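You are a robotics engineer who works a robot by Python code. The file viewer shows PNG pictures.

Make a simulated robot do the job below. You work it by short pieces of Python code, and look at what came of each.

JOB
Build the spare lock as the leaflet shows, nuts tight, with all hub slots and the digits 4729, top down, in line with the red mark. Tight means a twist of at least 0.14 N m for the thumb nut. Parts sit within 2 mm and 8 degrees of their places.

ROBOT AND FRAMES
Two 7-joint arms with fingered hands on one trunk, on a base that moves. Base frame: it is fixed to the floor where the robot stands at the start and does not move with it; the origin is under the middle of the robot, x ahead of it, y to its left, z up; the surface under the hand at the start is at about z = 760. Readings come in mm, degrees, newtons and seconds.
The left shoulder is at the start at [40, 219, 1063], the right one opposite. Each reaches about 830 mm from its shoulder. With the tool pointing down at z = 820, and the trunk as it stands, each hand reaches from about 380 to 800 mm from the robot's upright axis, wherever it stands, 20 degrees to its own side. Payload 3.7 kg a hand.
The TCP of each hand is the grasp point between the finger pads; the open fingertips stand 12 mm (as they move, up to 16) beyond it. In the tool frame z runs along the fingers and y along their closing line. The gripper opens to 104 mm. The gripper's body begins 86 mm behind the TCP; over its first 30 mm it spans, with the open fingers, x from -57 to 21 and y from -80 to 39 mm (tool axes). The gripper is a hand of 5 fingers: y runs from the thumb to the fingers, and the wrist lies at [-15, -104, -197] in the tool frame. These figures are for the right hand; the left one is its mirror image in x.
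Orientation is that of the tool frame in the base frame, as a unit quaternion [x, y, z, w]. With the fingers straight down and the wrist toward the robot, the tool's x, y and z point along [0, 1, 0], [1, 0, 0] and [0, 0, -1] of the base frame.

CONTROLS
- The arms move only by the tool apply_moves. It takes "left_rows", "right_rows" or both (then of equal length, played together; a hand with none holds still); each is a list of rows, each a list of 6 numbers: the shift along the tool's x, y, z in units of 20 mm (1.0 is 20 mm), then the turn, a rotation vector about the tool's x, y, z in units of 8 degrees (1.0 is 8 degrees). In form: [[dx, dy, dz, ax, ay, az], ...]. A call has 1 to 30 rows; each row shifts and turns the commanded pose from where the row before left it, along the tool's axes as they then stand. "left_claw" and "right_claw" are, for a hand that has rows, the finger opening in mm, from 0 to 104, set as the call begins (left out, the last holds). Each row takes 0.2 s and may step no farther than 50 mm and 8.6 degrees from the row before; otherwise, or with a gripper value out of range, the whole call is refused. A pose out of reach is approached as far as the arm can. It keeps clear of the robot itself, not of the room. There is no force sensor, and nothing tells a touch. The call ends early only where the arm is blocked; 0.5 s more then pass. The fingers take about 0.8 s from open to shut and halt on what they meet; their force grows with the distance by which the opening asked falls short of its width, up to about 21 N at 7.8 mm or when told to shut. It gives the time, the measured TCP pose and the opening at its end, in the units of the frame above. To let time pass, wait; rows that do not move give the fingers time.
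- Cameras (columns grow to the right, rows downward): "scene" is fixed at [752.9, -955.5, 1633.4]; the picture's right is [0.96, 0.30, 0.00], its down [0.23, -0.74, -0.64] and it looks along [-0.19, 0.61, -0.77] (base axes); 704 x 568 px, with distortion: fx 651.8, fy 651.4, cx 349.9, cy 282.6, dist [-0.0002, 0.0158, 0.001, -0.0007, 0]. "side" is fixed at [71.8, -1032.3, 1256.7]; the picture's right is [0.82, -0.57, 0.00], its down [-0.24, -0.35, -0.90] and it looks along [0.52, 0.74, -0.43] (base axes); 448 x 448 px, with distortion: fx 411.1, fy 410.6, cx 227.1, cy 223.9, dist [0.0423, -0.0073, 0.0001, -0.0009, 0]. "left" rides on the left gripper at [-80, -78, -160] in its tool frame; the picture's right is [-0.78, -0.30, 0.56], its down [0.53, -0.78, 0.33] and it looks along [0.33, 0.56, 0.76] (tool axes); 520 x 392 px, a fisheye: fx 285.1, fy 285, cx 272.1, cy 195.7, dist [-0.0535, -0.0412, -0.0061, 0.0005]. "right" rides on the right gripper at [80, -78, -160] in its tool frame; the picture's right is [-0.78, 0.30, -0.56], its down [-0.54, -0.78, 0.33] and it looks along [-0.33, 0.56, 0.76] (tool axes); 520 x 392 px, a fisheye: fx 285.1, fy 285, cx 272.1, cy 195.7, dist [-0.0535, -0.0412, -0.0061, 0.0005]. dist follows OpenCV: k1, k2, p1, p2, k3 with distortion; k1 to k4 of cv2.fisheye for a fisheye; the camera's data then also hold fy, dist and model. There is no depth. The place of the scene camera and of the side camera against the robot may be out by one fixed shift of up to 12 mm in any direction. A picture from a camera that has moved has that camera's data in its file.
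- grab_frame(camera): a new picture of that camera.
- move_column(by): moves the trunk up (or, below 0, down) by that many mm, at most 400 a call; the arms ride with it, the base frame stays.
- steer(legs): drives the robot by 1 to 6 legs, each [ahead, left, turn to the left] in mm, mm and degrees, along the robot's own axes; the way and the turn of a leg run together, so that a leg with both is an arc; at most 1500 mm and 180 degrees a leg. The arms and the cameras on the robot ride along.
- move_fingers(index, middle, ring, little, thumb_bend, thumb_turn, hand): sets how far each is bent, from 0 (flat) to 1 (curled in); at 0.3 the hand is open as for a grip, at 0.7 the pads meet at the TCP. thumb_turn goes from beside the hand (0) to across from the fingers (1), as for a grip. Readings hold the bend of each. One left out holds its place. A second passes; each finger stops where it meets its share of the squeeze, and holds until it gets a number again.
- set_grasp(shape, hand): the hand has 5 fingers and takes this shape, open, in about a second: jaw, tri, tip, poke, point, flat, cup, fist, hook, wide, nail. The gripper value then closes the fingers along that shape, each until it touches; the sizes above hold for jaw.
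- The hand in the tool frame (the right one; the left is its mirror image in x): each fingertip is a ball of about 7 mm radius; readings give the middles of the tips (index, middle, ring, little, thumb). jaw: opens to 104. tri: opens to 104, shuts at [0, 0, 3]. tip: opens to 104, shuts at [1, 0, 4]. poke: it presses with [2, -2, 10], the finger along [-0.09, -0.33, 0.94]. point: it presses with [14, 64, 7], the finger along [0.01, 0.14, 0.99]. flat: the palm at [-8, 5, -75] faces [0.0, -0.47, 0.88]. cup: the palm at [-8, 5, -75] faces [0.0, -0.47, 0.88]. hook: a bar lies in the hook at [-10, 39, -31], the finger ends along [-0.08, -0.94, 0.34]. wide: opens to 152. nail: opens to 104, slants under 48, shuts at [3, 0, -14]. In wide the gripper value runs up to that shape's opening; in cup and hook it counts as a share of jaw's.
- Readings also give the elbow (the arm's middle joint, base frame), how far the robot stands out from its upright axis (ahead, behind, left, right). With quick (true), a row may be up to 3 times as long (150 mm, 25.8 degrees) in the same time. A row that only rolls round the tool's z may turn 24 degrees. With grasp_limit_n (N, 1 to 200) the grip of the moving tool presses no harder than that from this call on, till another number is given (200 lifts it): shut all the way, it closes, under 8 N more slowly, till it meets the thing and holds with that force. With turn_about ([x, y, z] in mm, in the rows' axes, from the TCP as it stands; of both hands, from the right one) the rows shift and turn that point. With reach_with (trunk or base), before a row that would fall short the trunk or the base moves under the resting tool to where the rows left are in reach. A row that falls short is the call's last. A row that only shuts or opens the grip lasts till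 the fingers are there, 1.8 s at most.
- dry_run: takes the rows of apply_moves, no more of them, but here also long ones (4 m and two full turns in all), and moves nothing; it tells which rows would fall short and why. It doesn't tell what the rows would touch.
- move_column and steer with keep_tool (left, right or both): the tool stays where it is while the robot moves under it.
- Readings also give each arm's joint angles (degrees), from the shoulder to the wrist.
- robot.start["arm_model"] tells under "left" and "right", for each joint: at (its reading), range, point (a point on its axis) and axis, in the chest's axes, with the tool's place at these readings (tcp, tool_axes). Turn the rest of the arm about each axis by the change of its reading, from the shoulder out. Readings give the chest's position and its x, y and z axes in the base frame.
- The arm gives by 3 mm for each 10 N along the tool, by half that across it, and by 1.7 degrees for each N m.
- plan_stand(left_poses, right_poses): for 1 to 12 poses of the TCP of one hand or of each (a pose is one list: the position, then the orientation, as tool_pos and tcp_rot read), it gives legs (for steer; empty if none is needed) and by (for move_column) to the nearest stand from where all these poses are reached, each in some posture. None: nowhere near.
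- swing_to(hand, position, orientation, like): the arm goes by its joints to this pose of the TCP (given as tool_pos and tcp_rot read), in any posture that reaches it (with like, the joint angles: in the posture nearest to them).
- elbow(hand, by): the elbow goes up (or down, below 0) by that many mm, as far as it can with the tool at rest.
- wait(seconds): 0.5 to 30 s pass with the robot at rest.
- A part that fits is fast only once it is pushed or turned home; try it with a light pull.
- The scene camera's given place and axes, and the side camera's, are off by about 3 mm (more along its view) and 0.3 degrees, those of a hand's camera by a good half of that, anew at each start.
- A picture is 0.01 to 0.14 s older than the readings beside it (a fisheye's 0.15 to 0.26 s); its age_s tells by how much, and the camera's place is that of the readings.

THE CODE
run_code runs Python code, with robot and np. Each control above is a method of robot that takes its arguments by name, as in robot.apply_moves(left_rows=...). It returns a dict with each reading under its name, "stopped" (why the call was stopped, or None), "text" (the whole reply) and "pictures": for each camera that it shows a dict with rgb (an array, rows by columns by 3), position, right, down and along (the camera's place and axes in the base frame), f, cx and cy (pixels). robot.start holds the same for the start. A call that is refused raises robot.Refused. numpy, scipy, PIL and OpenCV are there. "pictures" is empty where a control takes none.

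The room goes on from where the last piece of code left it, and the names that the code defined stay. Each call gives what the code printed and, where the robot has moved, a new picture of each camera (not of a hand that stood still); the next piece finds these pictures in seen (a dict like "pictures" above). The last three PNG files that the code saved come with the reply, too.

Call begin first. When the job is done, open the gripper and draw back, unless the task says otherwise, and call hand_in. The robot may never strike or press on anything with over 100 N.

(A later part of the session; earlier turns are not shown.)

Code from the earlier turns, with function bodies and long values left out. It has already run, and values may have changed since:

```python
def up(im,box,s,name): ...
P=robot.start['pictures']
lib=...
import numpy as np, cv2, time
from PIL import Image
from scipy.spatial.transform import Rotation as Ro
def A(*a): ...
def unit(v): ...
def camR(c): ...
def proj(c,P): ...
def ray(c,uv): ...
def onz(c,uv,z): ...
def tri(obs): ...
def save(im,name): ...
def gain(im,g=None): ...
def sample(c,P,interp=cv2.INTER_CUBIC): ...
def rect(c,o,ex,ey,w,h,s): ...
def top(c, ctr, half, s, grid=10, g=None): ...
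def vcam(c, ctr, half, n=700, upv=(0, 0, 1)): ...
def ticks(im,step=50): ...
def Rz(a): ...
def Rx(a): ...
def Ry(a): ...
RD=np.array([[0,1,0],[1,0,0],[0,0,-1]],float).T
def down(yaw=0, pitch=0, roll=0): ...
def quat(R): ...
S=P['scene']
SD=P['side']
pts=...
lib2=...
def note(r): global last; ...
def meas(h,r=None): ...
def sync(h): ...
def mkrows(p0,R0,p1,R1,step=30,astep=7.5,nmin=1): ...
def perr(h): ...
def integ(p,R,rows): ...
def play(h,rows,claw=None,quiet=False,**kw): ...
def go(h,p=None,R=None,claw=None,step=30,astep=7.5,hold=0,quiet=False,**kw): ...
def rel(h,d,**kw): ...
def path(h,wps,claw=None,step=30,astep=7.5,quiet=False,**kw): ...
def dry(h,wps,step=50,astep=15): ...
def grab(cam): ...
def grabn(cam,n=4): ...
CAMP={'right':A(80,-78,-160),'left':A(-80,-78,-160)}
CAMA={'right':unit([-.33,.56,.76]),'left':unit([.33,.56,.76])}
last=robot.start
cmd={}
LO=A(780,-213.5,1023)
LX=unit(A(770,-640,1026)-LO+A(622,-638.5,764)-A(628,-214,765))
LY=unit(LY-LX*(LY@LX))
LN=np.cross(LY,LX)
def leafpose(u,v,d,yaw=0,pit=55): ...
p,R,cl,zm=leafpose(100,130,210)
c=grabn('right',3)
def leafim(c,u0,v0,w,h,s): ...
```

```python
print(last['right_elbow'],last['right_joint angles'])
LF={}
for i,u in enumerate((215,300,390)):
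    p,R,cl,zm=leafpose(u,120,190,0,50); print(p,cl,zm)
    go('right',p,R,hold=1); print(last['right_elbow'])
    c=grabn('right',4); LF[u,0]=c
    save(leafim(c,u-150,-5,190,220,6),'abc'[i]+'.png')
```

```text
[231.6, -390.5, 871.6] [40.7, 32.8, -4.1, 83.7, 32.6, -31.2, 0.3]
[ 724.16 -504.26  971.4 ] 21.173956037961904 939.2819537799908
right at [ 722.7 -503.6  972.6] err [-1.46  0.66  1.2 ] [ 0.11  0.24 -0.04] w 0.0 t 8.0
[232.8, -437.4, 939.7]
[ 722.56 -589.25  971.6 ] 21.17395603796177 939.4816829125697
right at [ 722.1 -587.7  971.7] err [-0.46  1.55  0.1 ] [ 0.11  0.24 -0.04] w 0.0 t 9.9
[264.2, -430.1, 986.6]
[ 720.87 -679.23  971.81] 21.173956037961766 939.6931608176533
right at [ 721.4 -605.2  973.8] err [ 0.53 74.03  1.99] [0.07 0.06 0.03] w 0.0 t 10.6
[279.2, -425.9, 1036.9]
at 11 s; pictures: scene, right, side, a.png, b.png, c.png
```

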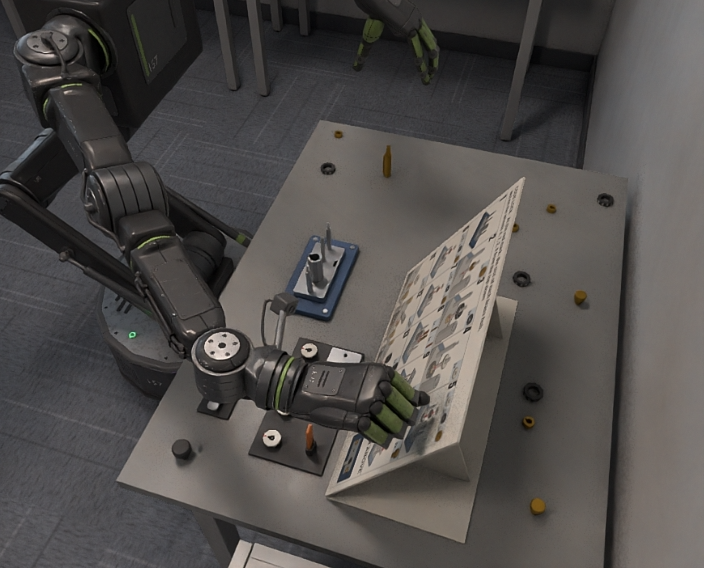

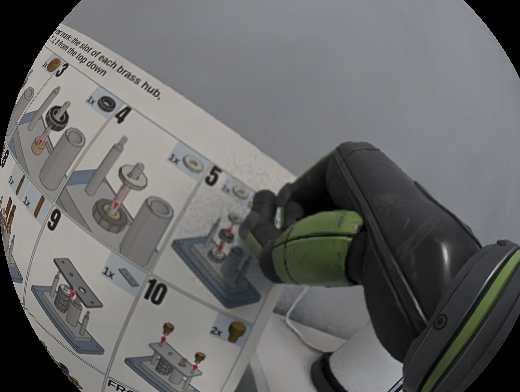

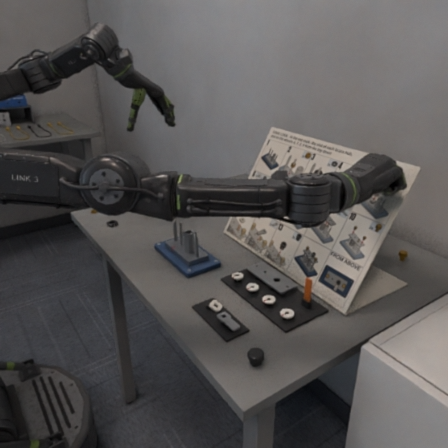

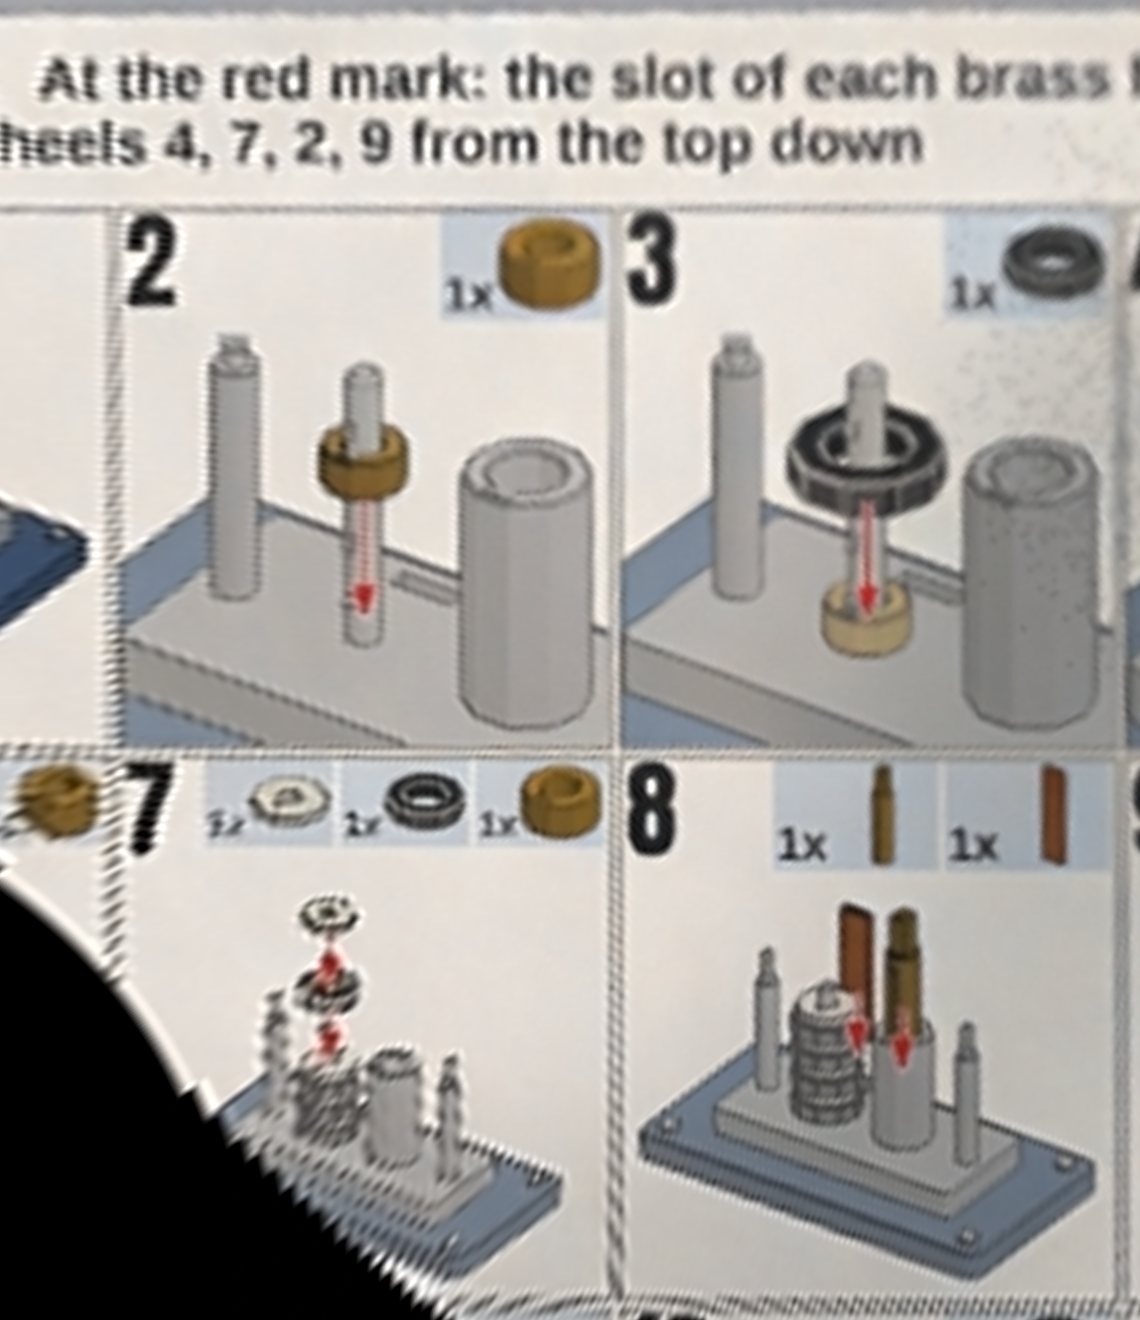

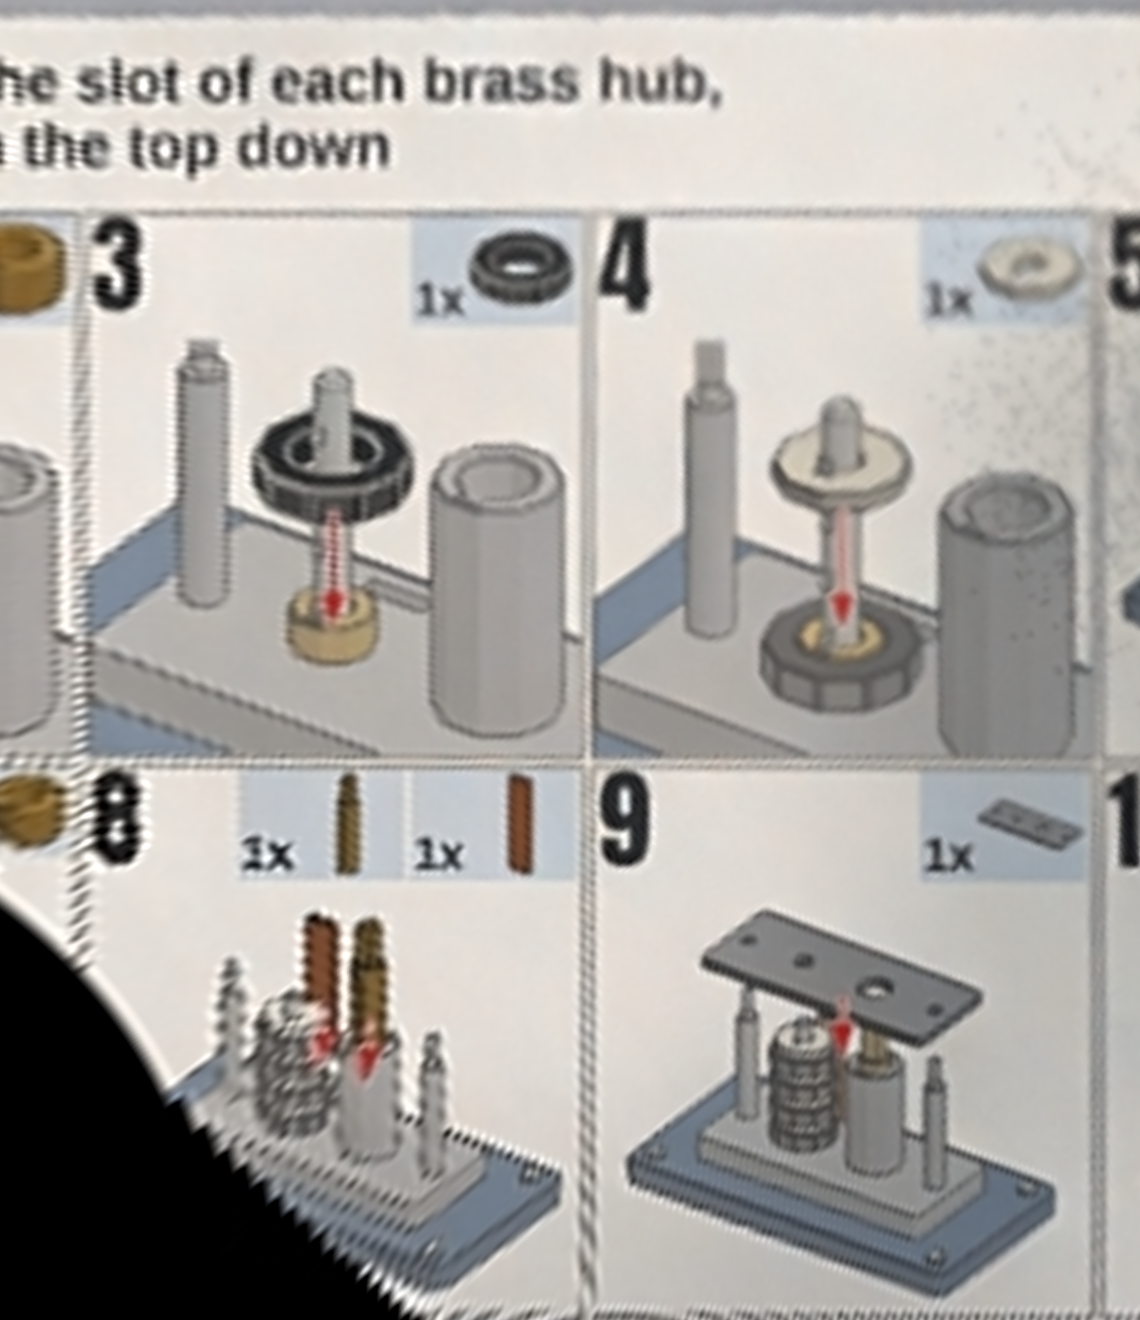

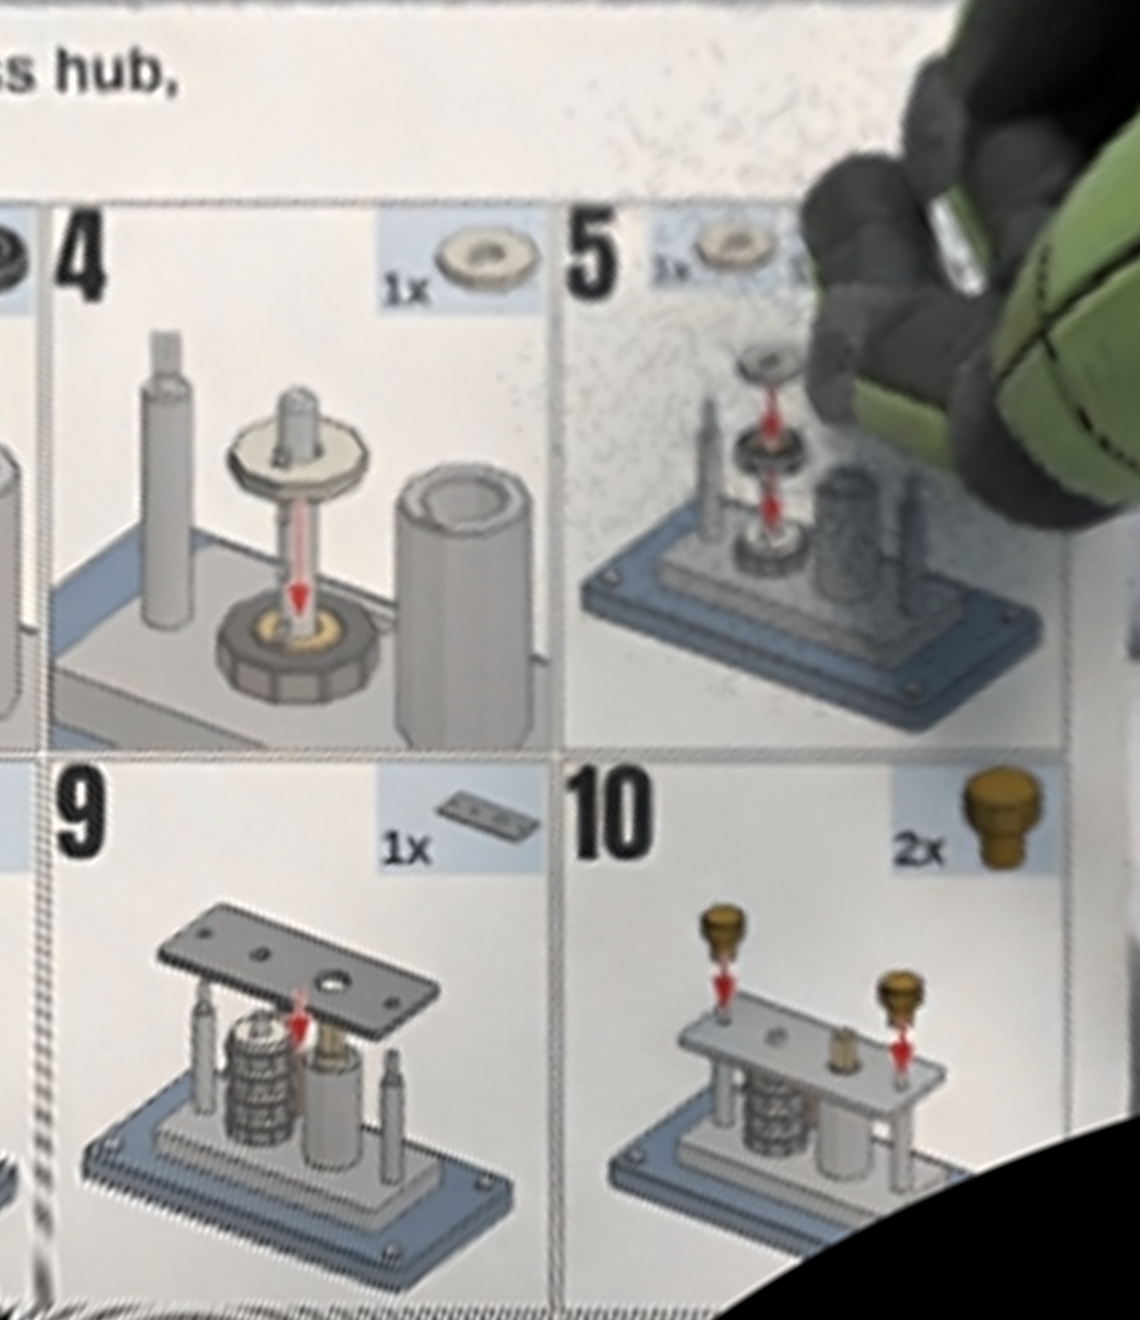

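```python
print(last['text']); print(last.keys())
r=robot.dry_run(right_rows=[[0,0,0,0,0,0]]); print(r['text']); print(r.keys())
```

```text
clock: 10.6
left_tool_pos: [535.0, -17.7, 1024.2]
left_tcp_rot: [0.707, 0.707, 0.0, -0.001]
left_width: 103.7
left_shape: jaw
left_bend: [0.3, 0.3, 0.3, 0.3, 0.3, 0.97]
left_fingertips: [[-6.0, 57.3, 3.3], [10.9, 58.9, 4.6], [28.2, 59.9, 0.1], [44.3, 57.0, -18.9], [0.0, -59.4, 1.9]]
left_joint angles: [103.2, 12.3, -77.0, 85.8, -113.9, 95.3, -110.3]
left_elbow: [345.0, 267.7, 1137.1]
right_tool_pos: [721.4, -605.2, 973.8]
right_tcp_rot: [0.641, 0.641, 0.299, 0.298]
right_width: 0.0
right_shape: fist
right_bend: [1.0, 1.0, 1.0, 1.0, 0.86, 0.84]
right_fingertips: [[5.0, -5.0, -58.1], [-9.7, -6.3, -58.3], [-24.8, -10.7, -63.4], [-37.3, -9.7, -66.9], [19.9, 18.2, -19.4]]
right_joint angles: [79.8, 41.2, -4.8, 9.0, 95.6, -40.1, -84.9]
right_elbow: [279.2, -425.9, 1036.9]
right hand out of reach, approached as far as the arm can: row 1 (row 1: the arm is stretched; short by 13.0 mm and 0.0 degrees)
right joints allow a turn about the tool's z of: [0.0, 0.0]
trunk travel left (down, up): [-300.0, 171.0]
robot x, y, heading: [-2.0, 0.6, 0.1]
stands out: [731.0, 399.0, 332.0, 667.0]
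chest position: [2.2, -3.5, 1060.0]
chest axes: [[1.0, 0.0, -0.0025], [0.0, 1.0, 0.0019], [0.0025, -0.0019, 1.0]]
dict_keys(['stopped', 'text', 'clock', 'left_tool_pos', 'left_tcp_rot', 'left_width', 'left_shape', 'left_bend', 'left_fingertips', 'left_joint angles', 'left_elbow', 'right_tool_pos', 'right_tcp_rot', 'right_width', 'right_shape', 'right_bend', 'right_fingertips', 'right_joint angles', 'right_elbow', 'right hand out of reach, approached as far as the arm can', "right joints allow a turn about the tool's z of", 'trunk travel left (down, up)', 'robot x, y, heading', 'stands out', 'chest position', 'chest axes', 'pictures'])
every row is in reach
right fingertips at the last pose, as now bent (base frame): [[674.0, -601.0, 1005.0], [672.0, -616.0, 1004.0], [667.0, -631.0, 1005.0], [663.0, -643.0, 1007.0], [717.0, -586.0, 998.0]]
dict_keys(['stopped', 'text', 'every row is in reach', 'right fingertips at the last pose, as now bent (base frame)', 'pictures'])
at 11 s; pictures: scene, side
```

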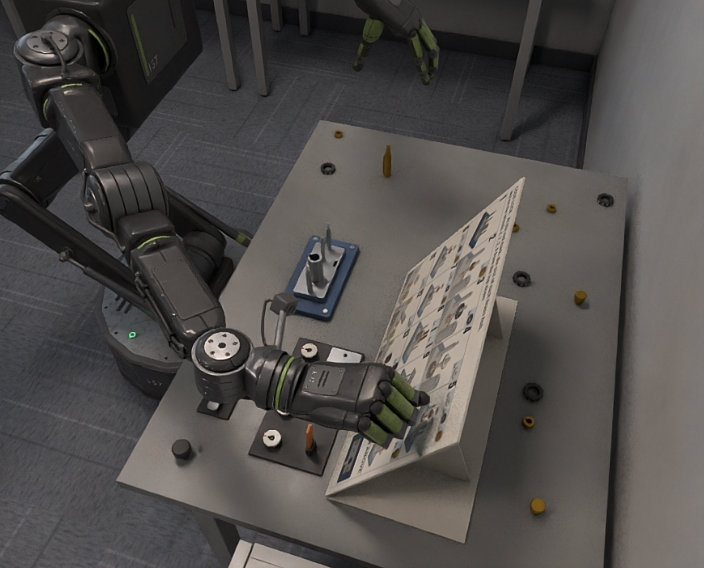

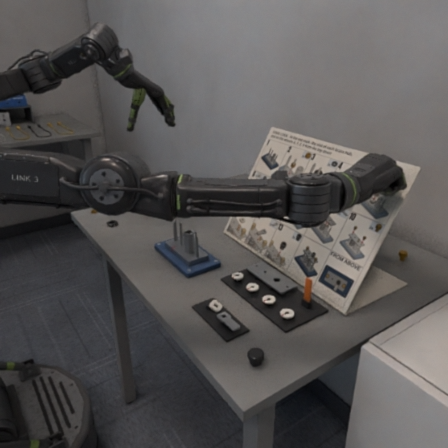

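```python
def play(h,rows,claw=None,quiet=False,**kw):
    for i in range(0,len(rows),30):
        ch=[[float(x) for x in r] for r in rows[i:i+30]]
        a={h+'_rows':ch}
        if claw is not None and i==0: a[h+'_claw']=float(claw)
        r=note(robot.apply_moves(**a,**kw))
        cmd[h]=integ(*cmd[h],ch)
        odd=[l for l in r['text'].split('\n') if not any(l.startswith(s) for s in ('clock','left_','right_','trunk travel','robot x','stands out','chest ','left joints allow','right joints allow'))]
        if odd: print('!!',odd)
        if r['stopped'] or 'out of reach' in r['text']:
            print('STOPPED',r['stopped']); print(h,'at',meas(h)[0],'err',*perr(h)); sync(h); raise RuntimeError('stopped')
    if not quiet: print(h,'at',meas(h)[0],'err',*perr(h),'w',last[h+'_width'],'t',last['clock'])
    return r
cmd['right']=(A(720.3,-605.9,971.8),down(0,50))
for i,u in enumerate((400,260,130)):
    yaw=(-15,-5,0)[i]
    p,R,cl,zm=leafpose(u,185,215,yaw,35); print(p,cl,zm, dry('right',[(p,R)])[:200])
```

```text
[ 623.51 -725.88  884.79] 45.92624806984227 864.7985741935765 every row is in reach
right fingertips at the last pose, as now bent (base frame): [[590.0, -711.0, 929.0], [584.0, -725.0, 928.0], [575.0, -738.0, 931.0], [570.0, -749.0, 934.0], [633.0, -707.0, 911.
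[ 644.59 -561.6   884.47] 33.93398090449598 864.4696085634465 every row is in reach
right fingertips at the last pose, as now bent (base frame): [[609.0, -553.0, 929.0], [606.0, -568.0, 928.0], [599.0, -582.0, 930.0], [596.0, -594.0, 934.0], [650.0, -542.0, 911.
[ 654.59 -418.36  884.16] 28.18071221521199 864.1641404783259 every row is in reach
right fingertips at the last pose, as now bent (base frame): [[618.0, -413.0, 929.0], [616.0, -428.0, 928.0], [611.0, -443.0, 930.0], [609.0, -455.0, 933.0], [659.0, -398.0, 911.
at 11 s; pictures: scene, side
```

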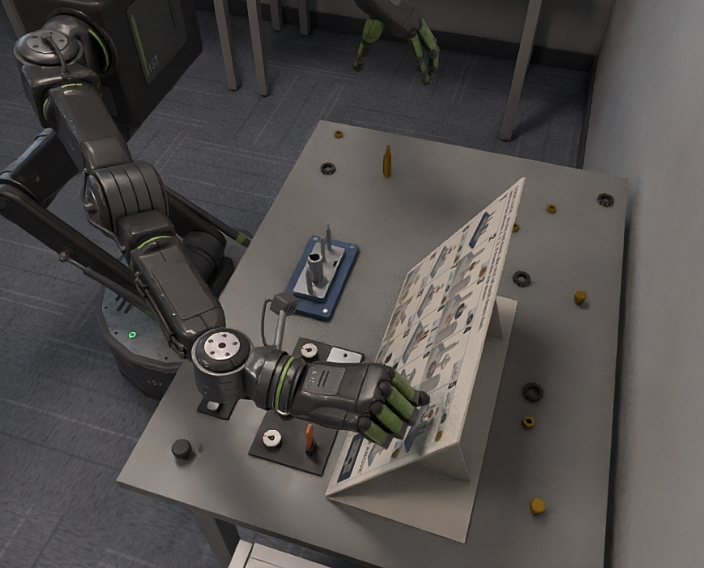

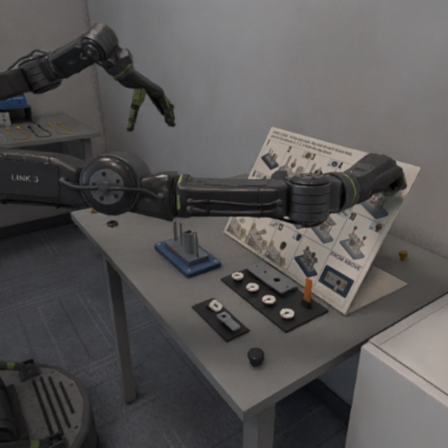

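```python
print('cab',tri([(S,A(240,541)),(SD,A(356,349))]))
rel('right',[-50,20,0])
for i,u in enumerate((365,250,130)):
    yaw=(-8,-5,0)[i]
    p,R,cl,zm=leafpose(u,185,215,yaw,35)
    go('right',p,R,hold=1); print(last['right_elbow'])
    c=grabn('right',4); LF[u,1]=c
    u0=(240,115,0)[i]
    save(leafim(c,u0,115,190,190,6),'abc'[i]+'.png')
```

```text
cab (array([ 537.64, -730.58,  789.84]), [array([ 0.2, -3.1]), array([2. , 1.5])])
right at [ 672.1 -583.1  972.5] err [1.8 2.8 0.7] [ 0.11  0.24 -0.04] w 0.0 t 11.9
right at [ 637.5 -670.8  884.7] err [-0.03  3.41 -0.01] [ 0.35  0.32 -0.06] w 0.0 t 13.5
[209.3, -469.9, 966.4]
right at [ 645.5 -550.5  884.9] err [0.73 1.1  0.46] [ 0.3  -0.01 -0.  ] w 0.0 t 15.8
[166.7, -480.0, 930.8]
right at [ 656.1 -419.1  884.3] err [ 1.51 -0.74  0.14] [-0.08  0.1  -0.28] w 0.0 t 17.5
[177.8, -455.4, 898.7]
at 17 s; pictures: scene, right, side, a.png, b.png, c.png
```

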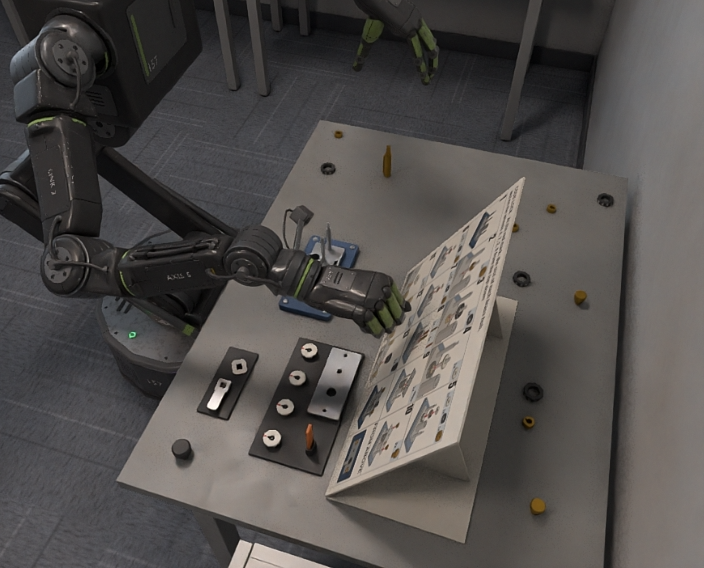

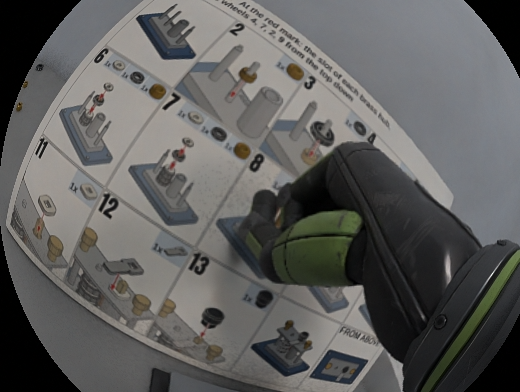

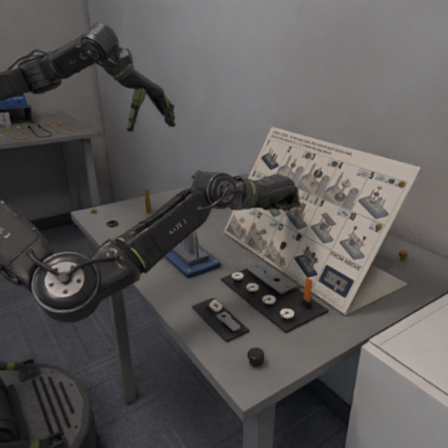

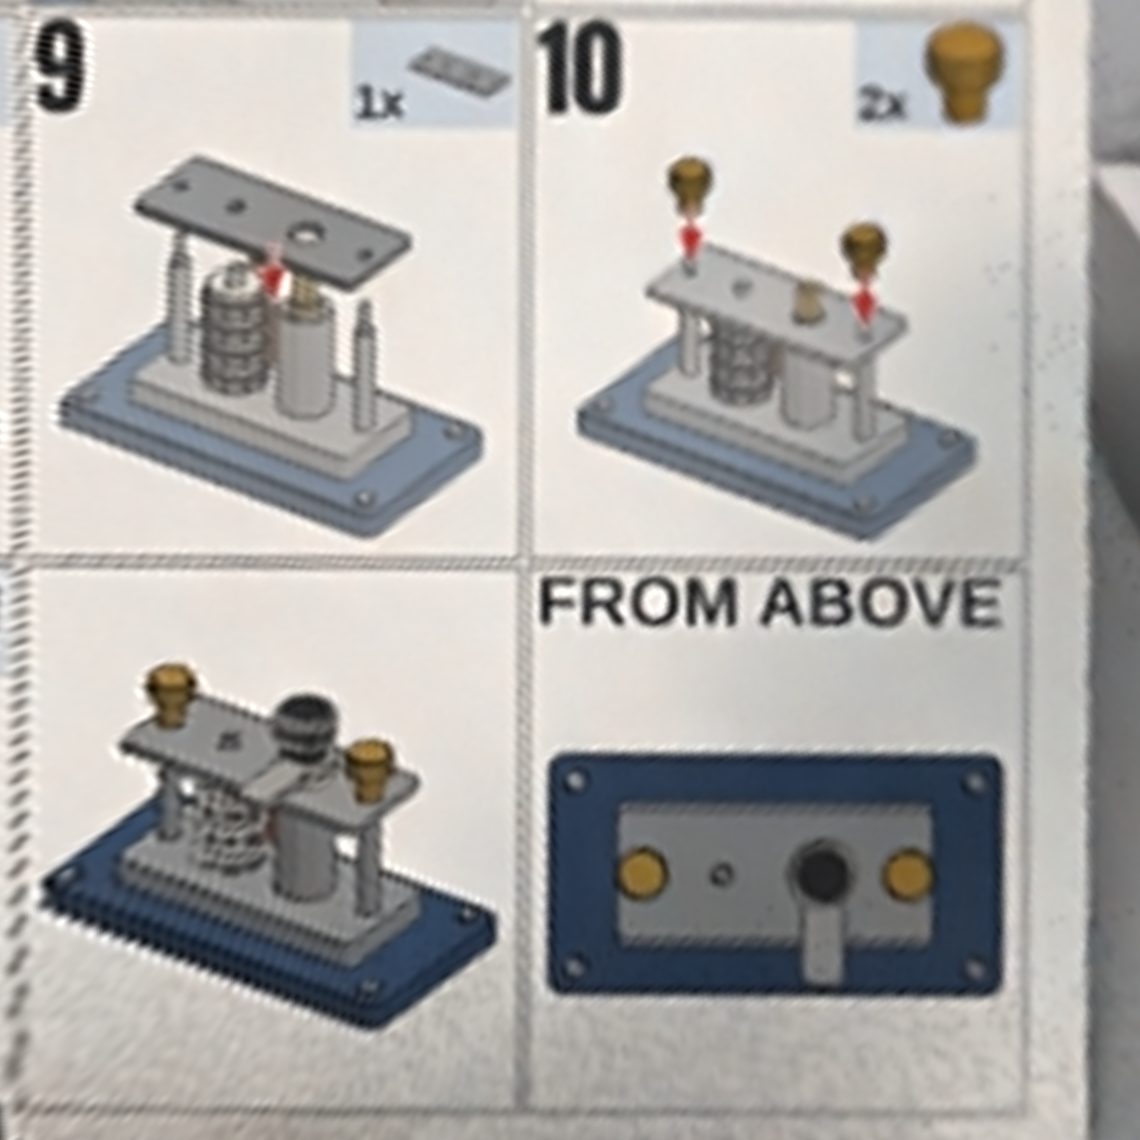

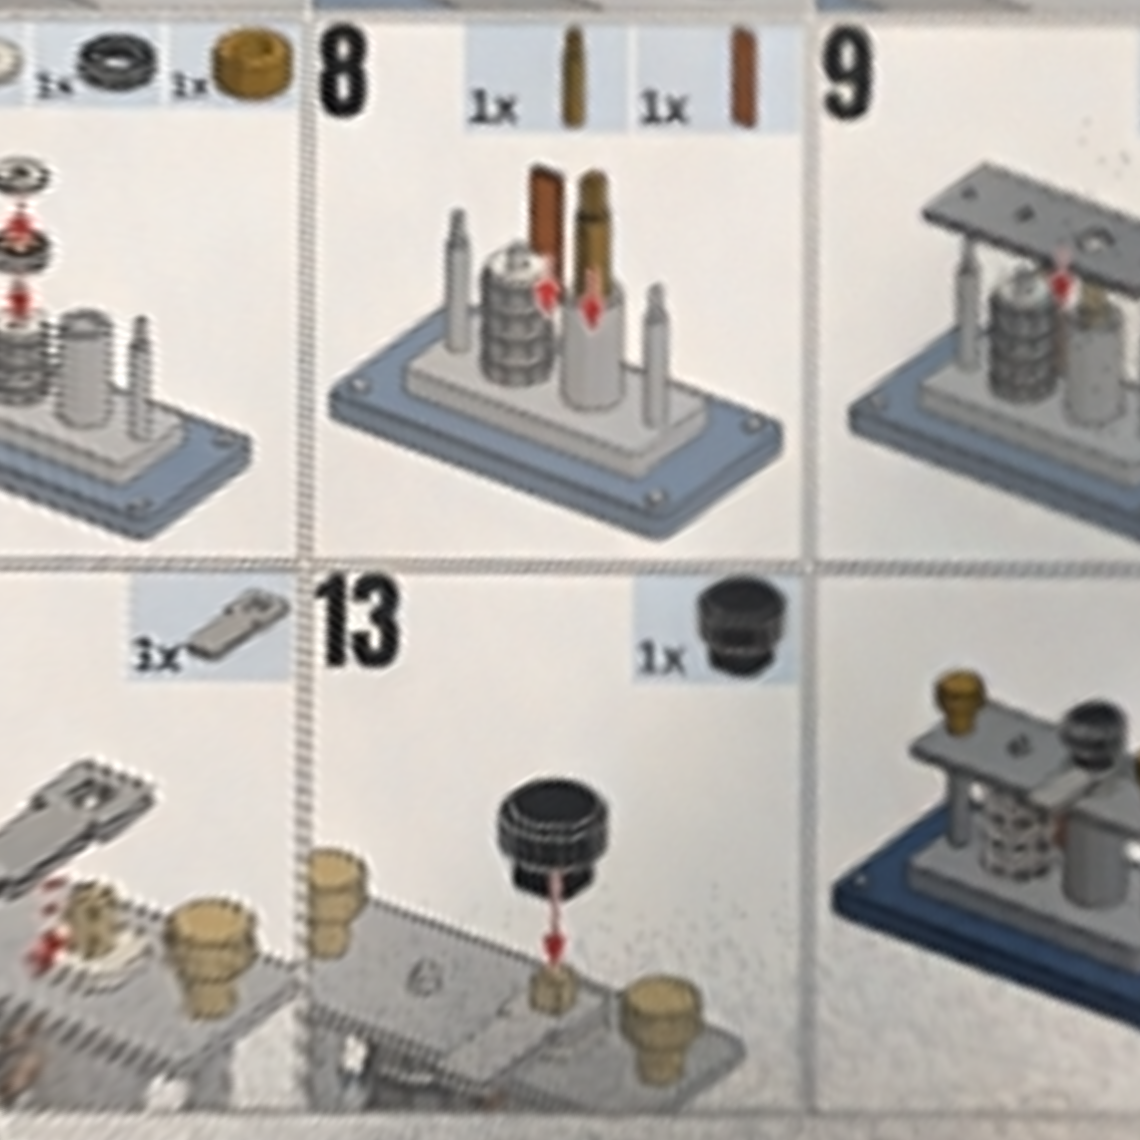

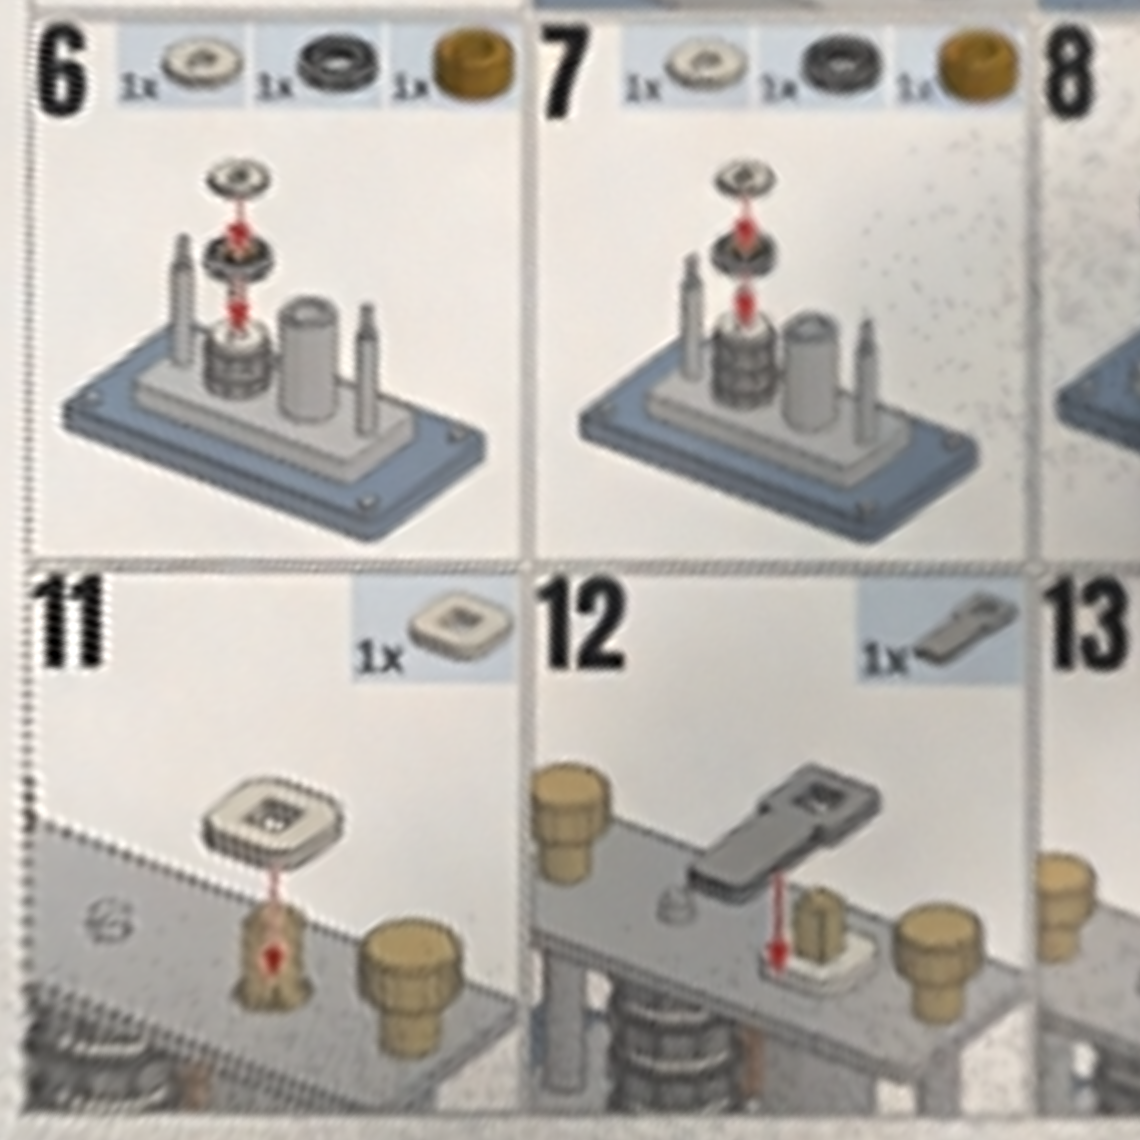

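```python
DB={}
def shot(h,name=None,n=4):
    c=grabn(h,n); c['tool']=meas(h); c['hand']=h; c['tips']=A(last[h+'_fingertips'])
    if name: DB[name]=c
    return c
path('right',[([580,-400,930],down(0,20)),([510,-350,880],down(0,0))])
robot.wait(seconds=0.5)
r=go('right',hold=1)
c=shot('right','base0')
print(c['position'],c['tool'][0], c['tool'][1].T@(c['position']-c['tool'][0]))
print(last['text'])
v=vcam(c,[485,-280,800],90,1000); save(ticks(gain(v['rgb'])),'a.png')
```

```text
right at [ 510.3 -348.8  880.2] err [0.3 1.2 0.2] [-0.   -0.16 -0.  ] w 0.0 t 19.3
right at [ 510.4 -349.2  880.4] err [0.4 0.8 0.4] [ 0.08 -0.08  0.16] w 0.0 t 20.2
[ 432.4 -269.6 1040.9] [ 510.4 -349.2  880.4] [  80.05  -77.55 -160.5 ]
clock: 20.2
left_tool_pos: [535.4, -18.0, 1023.9]
left_tcp_rot: [0.707, 0.707, 0.0, -0.001]
left_width: 103.7
left_shape: jaw
left_bend: [0.3, 0.3, 0.3, 0.3, 0.3, 0.97]
left_fingertips: [[-6.0, 57.3, 3.3], [10.9, 58.9, 4.6], [28.2, 59.9, 0.1], [44.3, 57.0, -18.9], [0.0, -59.4, 1.9]]
left_joint angles: [103.2, 12.2, -77.0, 85.5, -113.9, 95.2, -110.4]
left_elbow: [345.5, 267.0, 1136.5]
right_tool_pos: [510.4, -349.2, 880.4]
right_tcp_rot: [0.706, 0.708, 0.001, 0.0]
right_width: 0.0
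right_shape: fist
right_bend: [1.0, 1.0, 1.0, 1.0, 0.86, 0.84]
right_fingertips: [[5.0, -5.0, -58.1], [-9.7, -6.3, -58.3], [-24.8, -10.7, -63.4], [-37.3, -9.7, -66.9], [19.9, 18.2, -19.4]]
right_joint angles: [41.9, 56.9, -21.8, 108.1, 53.8, -86.9, 26.9]
right_elbow: [174.9, -479.8, 939.4]
right joints allow a turn about the tool's z of: [160.0, -170.0]
trunk travel left (down, up): [-300.0, 171.0]
robot x, y, heading: [-2.0, 0.6, 0.1]
stands out: [611.0, 399.0, 332.0, 560.0]
chest position: [1.9, -1.6, 1059.2]
chest axes: [[1.0, 0.0, -0.0019], [0.0, 1.0, 0.0017], [0.0019, -0.0017, 1.0]]
at 20 s; pictures: scene, right, side, a.png
```

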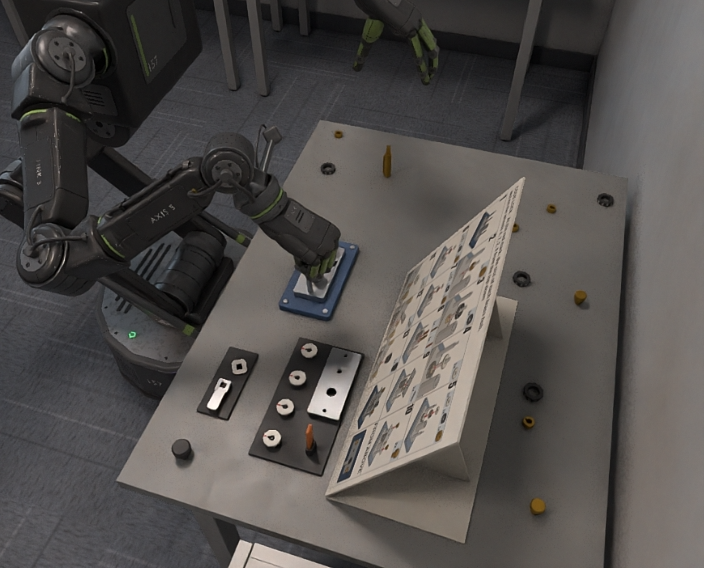

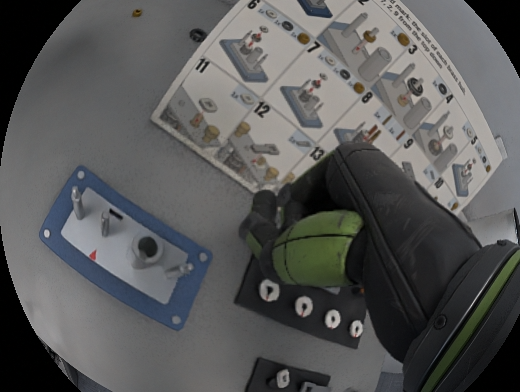

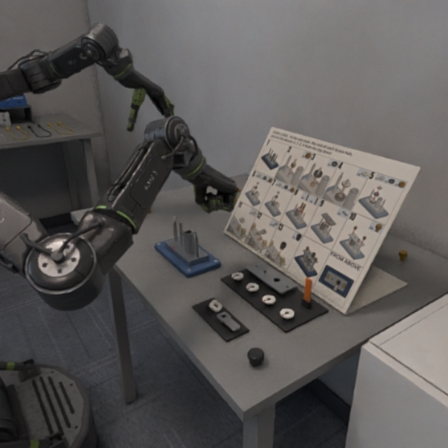

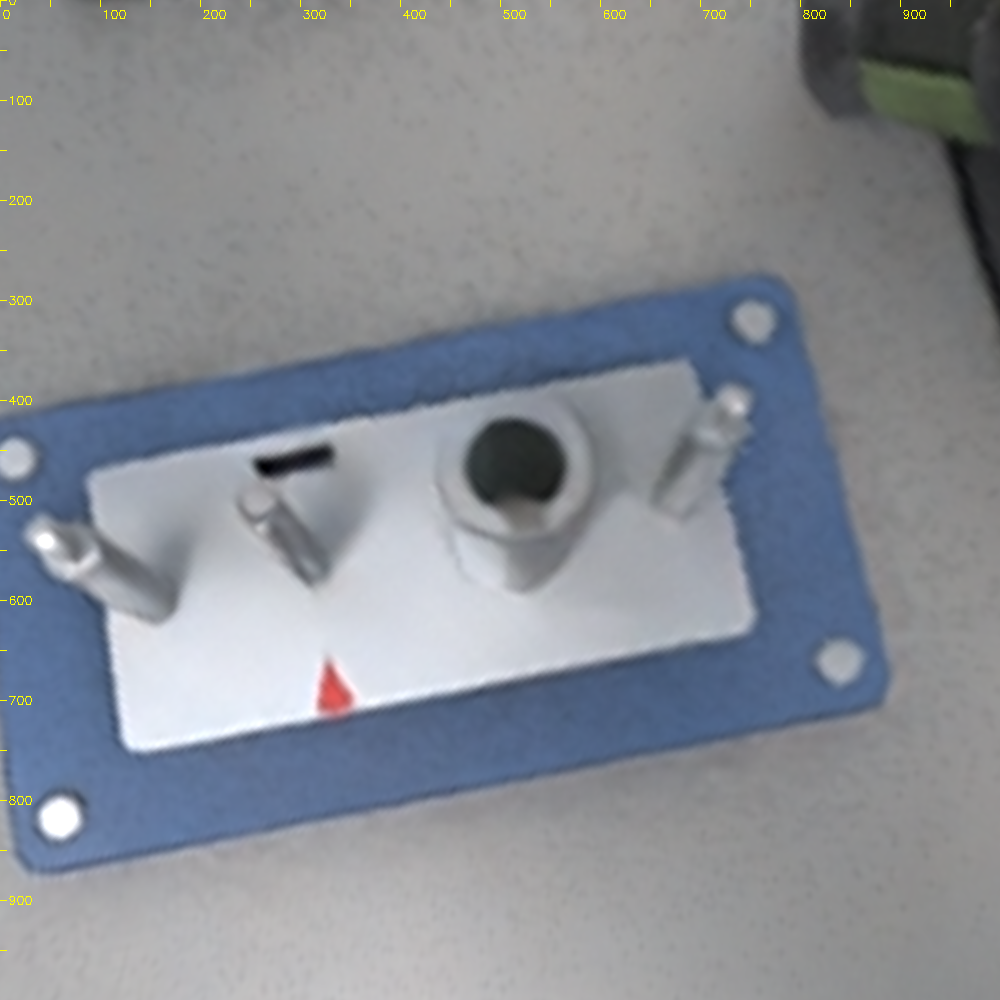

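```python
go('right',[480,-380,960])
TIPS={}
for sh in ('nail','tip','tri'):
    r=note(robot.set_grasp(shape=sh,hand='right'))
    print(sh,r['right_width'],r['right_bend'],r['right_fingertips'])
    for w in (60,45,35,25,15,5,0):
        go('right',claw=w,hold=3,quiet=True)
        TIPS[sh,w]=A(last['right_fingertips'])
        print(sh,w,last['right_width'],last['right_bend'],last['right_fingertips'])
r=note(robot.set_grasp(shape='nail',hand='right'))
go('right',claw=25,hold=3)
for k,v in {'leg2':(505,140),'legA':(236,89),'legB':(263,94),'legC':(277,33),'legD':(305,35),'wallcorner':(582,68),'wallbase':(570,165),'backwall':(440,50),'robotfront':(225,290),'robotright':(150,396)}.items(): print(k,onz(S,A(v),0))
print('wall at tbl h',onz(S,A(640,300),760))
```

```text
right at [ 480.4 -380.   960. ] err [0.4 0.  0. ] [-0.08  0.08 -0.  ] w 0.0 t 21.6
nail 91.3 [0.33, 0.94, 0.97, 0.98, 0.35, 0.97] [[3.2, 55.5, 4.4], [-9.2, -4.4, -47.8], [-24.7, -9.2, -57.6], [-35.4, -9.2, -64.2], [2.4, -55.1, 3.1]]
nail 60 60.3 [0.51, 0.93, 0.95, 0.96, 0.38, 1.0] [[0.6, 37.0, -5.1], [-8.5, -4.0, -46.0], [-24.9, -6.6, -56.2], [-35.5, -8.0, -63.2], [-0.2, -37.8, -6.1]]
nail 45 44.9 [0.61, 0.93, 0.95, 0.96, 0.4, 1.0] [[1.0, 29.9, -13.5], [-8.5, -4.0, -46.0], [-25.2, -7.3, -54.7], [-35.5, -8.0, -63.2], [0.8, -30.7, -15.2]]
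nail 35 35.2 [0.68, 0.93, 0.95, 0.96, 0.48, 1.0] [[1.8, 25.0, -14.0], [-8.5, -4.0, -46.0], [-25.2, -7.3, -54.7], [-36.8, -7.7, -61.5], [2.0, -25.2, -15.3]]
nail 25 24.5 [0.71, 0.93, 0.95, 0.96, 0.5, 1.0] [[3.3, 20.3, -13.8], [-8.5, -4.0, -46.0], [-25.2, -7.3, -54.7], [-36.1, -8.2, -62.1], [1.5, -19.7, -15.0]]
nail 15 15.5 [0.73, 0.93, 0.95, 0.96, 0.5, 1.0] [[3.3, 14.7, -14.4], [-8.5, -4.0, -46.0], [-25.2, -7.3, -54.7], [-37.4, -8.6, -62.0], [2.5, -16.2, -15.0]]
nail 5 4.4 [0.74, 0.93, 0.95, 0.96, 0.5, 1.0] [[4.0, 9.8, -13.0], [-8.5, -4.0, -46.0], [-25.7, -6.7, -56.1], [-36.5, -7.6, -61.5], [2.2, -10.3, -15.0]]
nail 0 0.0 [0.76, 0.98, 1.0, 1.0, 0.53, 1.0] [[4.0, 5.4, -13.3], [-8.9, -3.8, -55.0], [-23.5, -6.8, -63.3], [-35.9, -7.2, -67.9], [3.9, -4.6, -15.4]]
tip 92.6 [0.31, 0.93, 0.96, 0.98, 0.34, 0.99] [[0.6, 58.0, 1.4], [-9.2, -3.2, -48.1], [-25.2, -7.0, -57.2], [-36.8, -8.2, -64.5], [1.4, -54.8, 3.2]]
tip 60 58.7 [0.47, 0.93, 0.95, 0.96, 0.48, 1.0] [[0.4, 37.8, 4.2], [-9.1, -4.2, -47.5], [-25.7, -6.8, -54.3], [-35.3, -8.1, -61.5], [0.1, -38.4, 2.9]]
tip 45 44.3 [0.53, 0.93, 0.95, 0.96, 0.53, 1.0] [[0.0, 29.2, 4.8], [-9.1, -4.2, -47.5], [-25.7, -6.8, -54.3], [-36.1, -9.0, -61.8], [-0.1, -29.7, 2.6]]
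tip 35 35.7 [0.56, 0.93, 0.95, 0.96, 0.56, 1.0] [[0.6, 24.2, 4.2], [-9.1, -4.2, -47.5], [-25.7, -6.8, -54.3], [-36.8, -8.1, -61.3], [0.5, -25.9, 2.6]]
tip 25 22.9 [0.6, 0.93, 0.95, 0.96, 0.61, 1.0] [[0.1, 18.1, 4.8], [-9.1, -4.2, -47.5], [-25.7, -6.8, -54.3], [-36.1, -8.0, -62.7], [-0.1, -20.1, 2.9]]
tip 15 13.5 [0.64, 0.93, 0.95, 0.96, 0.65, 1.0] [[0.9, 13.8, 4.1], [-8.3, -4.9, -47.6], [-25.4, -6.8, -56.2], [-36.9, -8.6, -62.0], [0.2, -15.4, 2.7]]
tip 5 5.7 [0.67, 0.93, 0.95, 0.96, 0.68, 1.0] [[1.4, 10.1, 4.0], [-9.3, -3.9, -46.4], [-25.0, -7.1, -55.1], [-36.9, -8.6, -62.0], [0.1, -10.0, 3.5]]
tip 0 0.1 [0.7, 0.98, 1.0, 1.0, 0.7, 1.0] [[2.2, 3.6, 3.3], [-9.1, -3.7, -55.8], [-25.3, -7.3, -62.2], [-36.3, -7.1, -67.7], [-3.1, -4.8, 2.2]]
tri 97.5 [0.34, 0.33, 0.97, 0.98, 0.33, 0.98] [[9.0, 52.3, 4.6], [-9.4, 55.5, 3.2], [-24.7, -5.9, -57.7], [-36.4, -8.2, -63.9], [-0.6, -51.4, 4.8]]
tri 60 60.0 [0.47, 0.47, 0.95, 0.96, 0.47, 1.0] [[9.3, 37.6, 3.6], [-9.1, 37.4, 4.5], [-24.5, -6.5, -55.2], [-36.2, -8.5, -62.3], [-0.4, -38.1, 3.9]]
tri 45 45.1 [0.53, 0.53, 0.95, 0.96, 0.51, 1.0] [[8.9, 29.7, 4.5], [-8.8, 30.0, 4.3], [-24.5, -6.5, -55.2], [-36.6, -8.2, -61.7], [-0.6, -30.1, 2.9]]
tri 35 33.5 [0.56, 0.57, 0.95, 0.96, 0.57, 1.0] [[8.3, 24.8, 3.3], [-8.8, 23.5, 4.1], [-24.5, -6.5, -55.2], [-35.8, -8.4, -62.3], [0.4, -24.7, 3.2]]
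tri 25 27.2 [0.61, 0.6, 0.95, 0.96, 0.6, 1.0] [[9.0, 19.2, 4.2], [-9.4, 19.4, 3.4], [-24.5, -6.5, -55.2], [-35.2, -7.4, -60.7], [0.1, -21.3, 2.5]]
tri 15 13.6 [0.64, 0.64, 0.95, 0.96, 0.64, 1.0] [[7.9, 14.7, 4.5], [-9.5, 13.9, 3.4], [-24.5, -6.5, -55.2], [-35.8, -8.1, -61.4], [-0.4, -15.3, 3.0]]
tri 5 6.0 [0.69, 0.68, 0.95, 0.96, 0.68, 1.0] [[9.5, 9.2, 3.0], [-8.9, 10.4, 3.9], [-25.5, -6.6, -55.2], [-37.2, -9.6, -62.4], [-0.4, -9.9, 3.1]]
tri 0 0.3 [0.7, 0.73, 1.0, 1.0, 0.7, 1.0] [[10.0, 4.1, 3.9], [-11.1, -1.0, 1.2], [-24.7, -6.5, -63.2], [-35.8, -7.1, -67.3], [0.0, 2.5, 1.2]]
right at [ 480.4 -379.9  959.9] err [ 0.4  0.1 -0.1] [-0.16  0.16 -0.  ] w 24.9 t 60.4
leg2 [ 723.12 1224.24    0.  ]
legA [-439.5  1229.37    0.  ]
legB [-314.29 1229.61    0.  ]
legC [-438.26 1712.36    0.  ]
legD [-304.67 1735.01    0.  ]
wallcorner [ 975.19 1838.77    0.  ]
wallbase [ 983.83 1146.04    0.  ]
backwall [ 336.1  1796.45    0.  ]
robotfront [-23.25 188.22  -0.  ]
robotright [ -66.45 -230.95    0.  ]
wall at tbl h [1021.79 -154.55  760.  ]
at 60 s; pictures: scene, right, side
```

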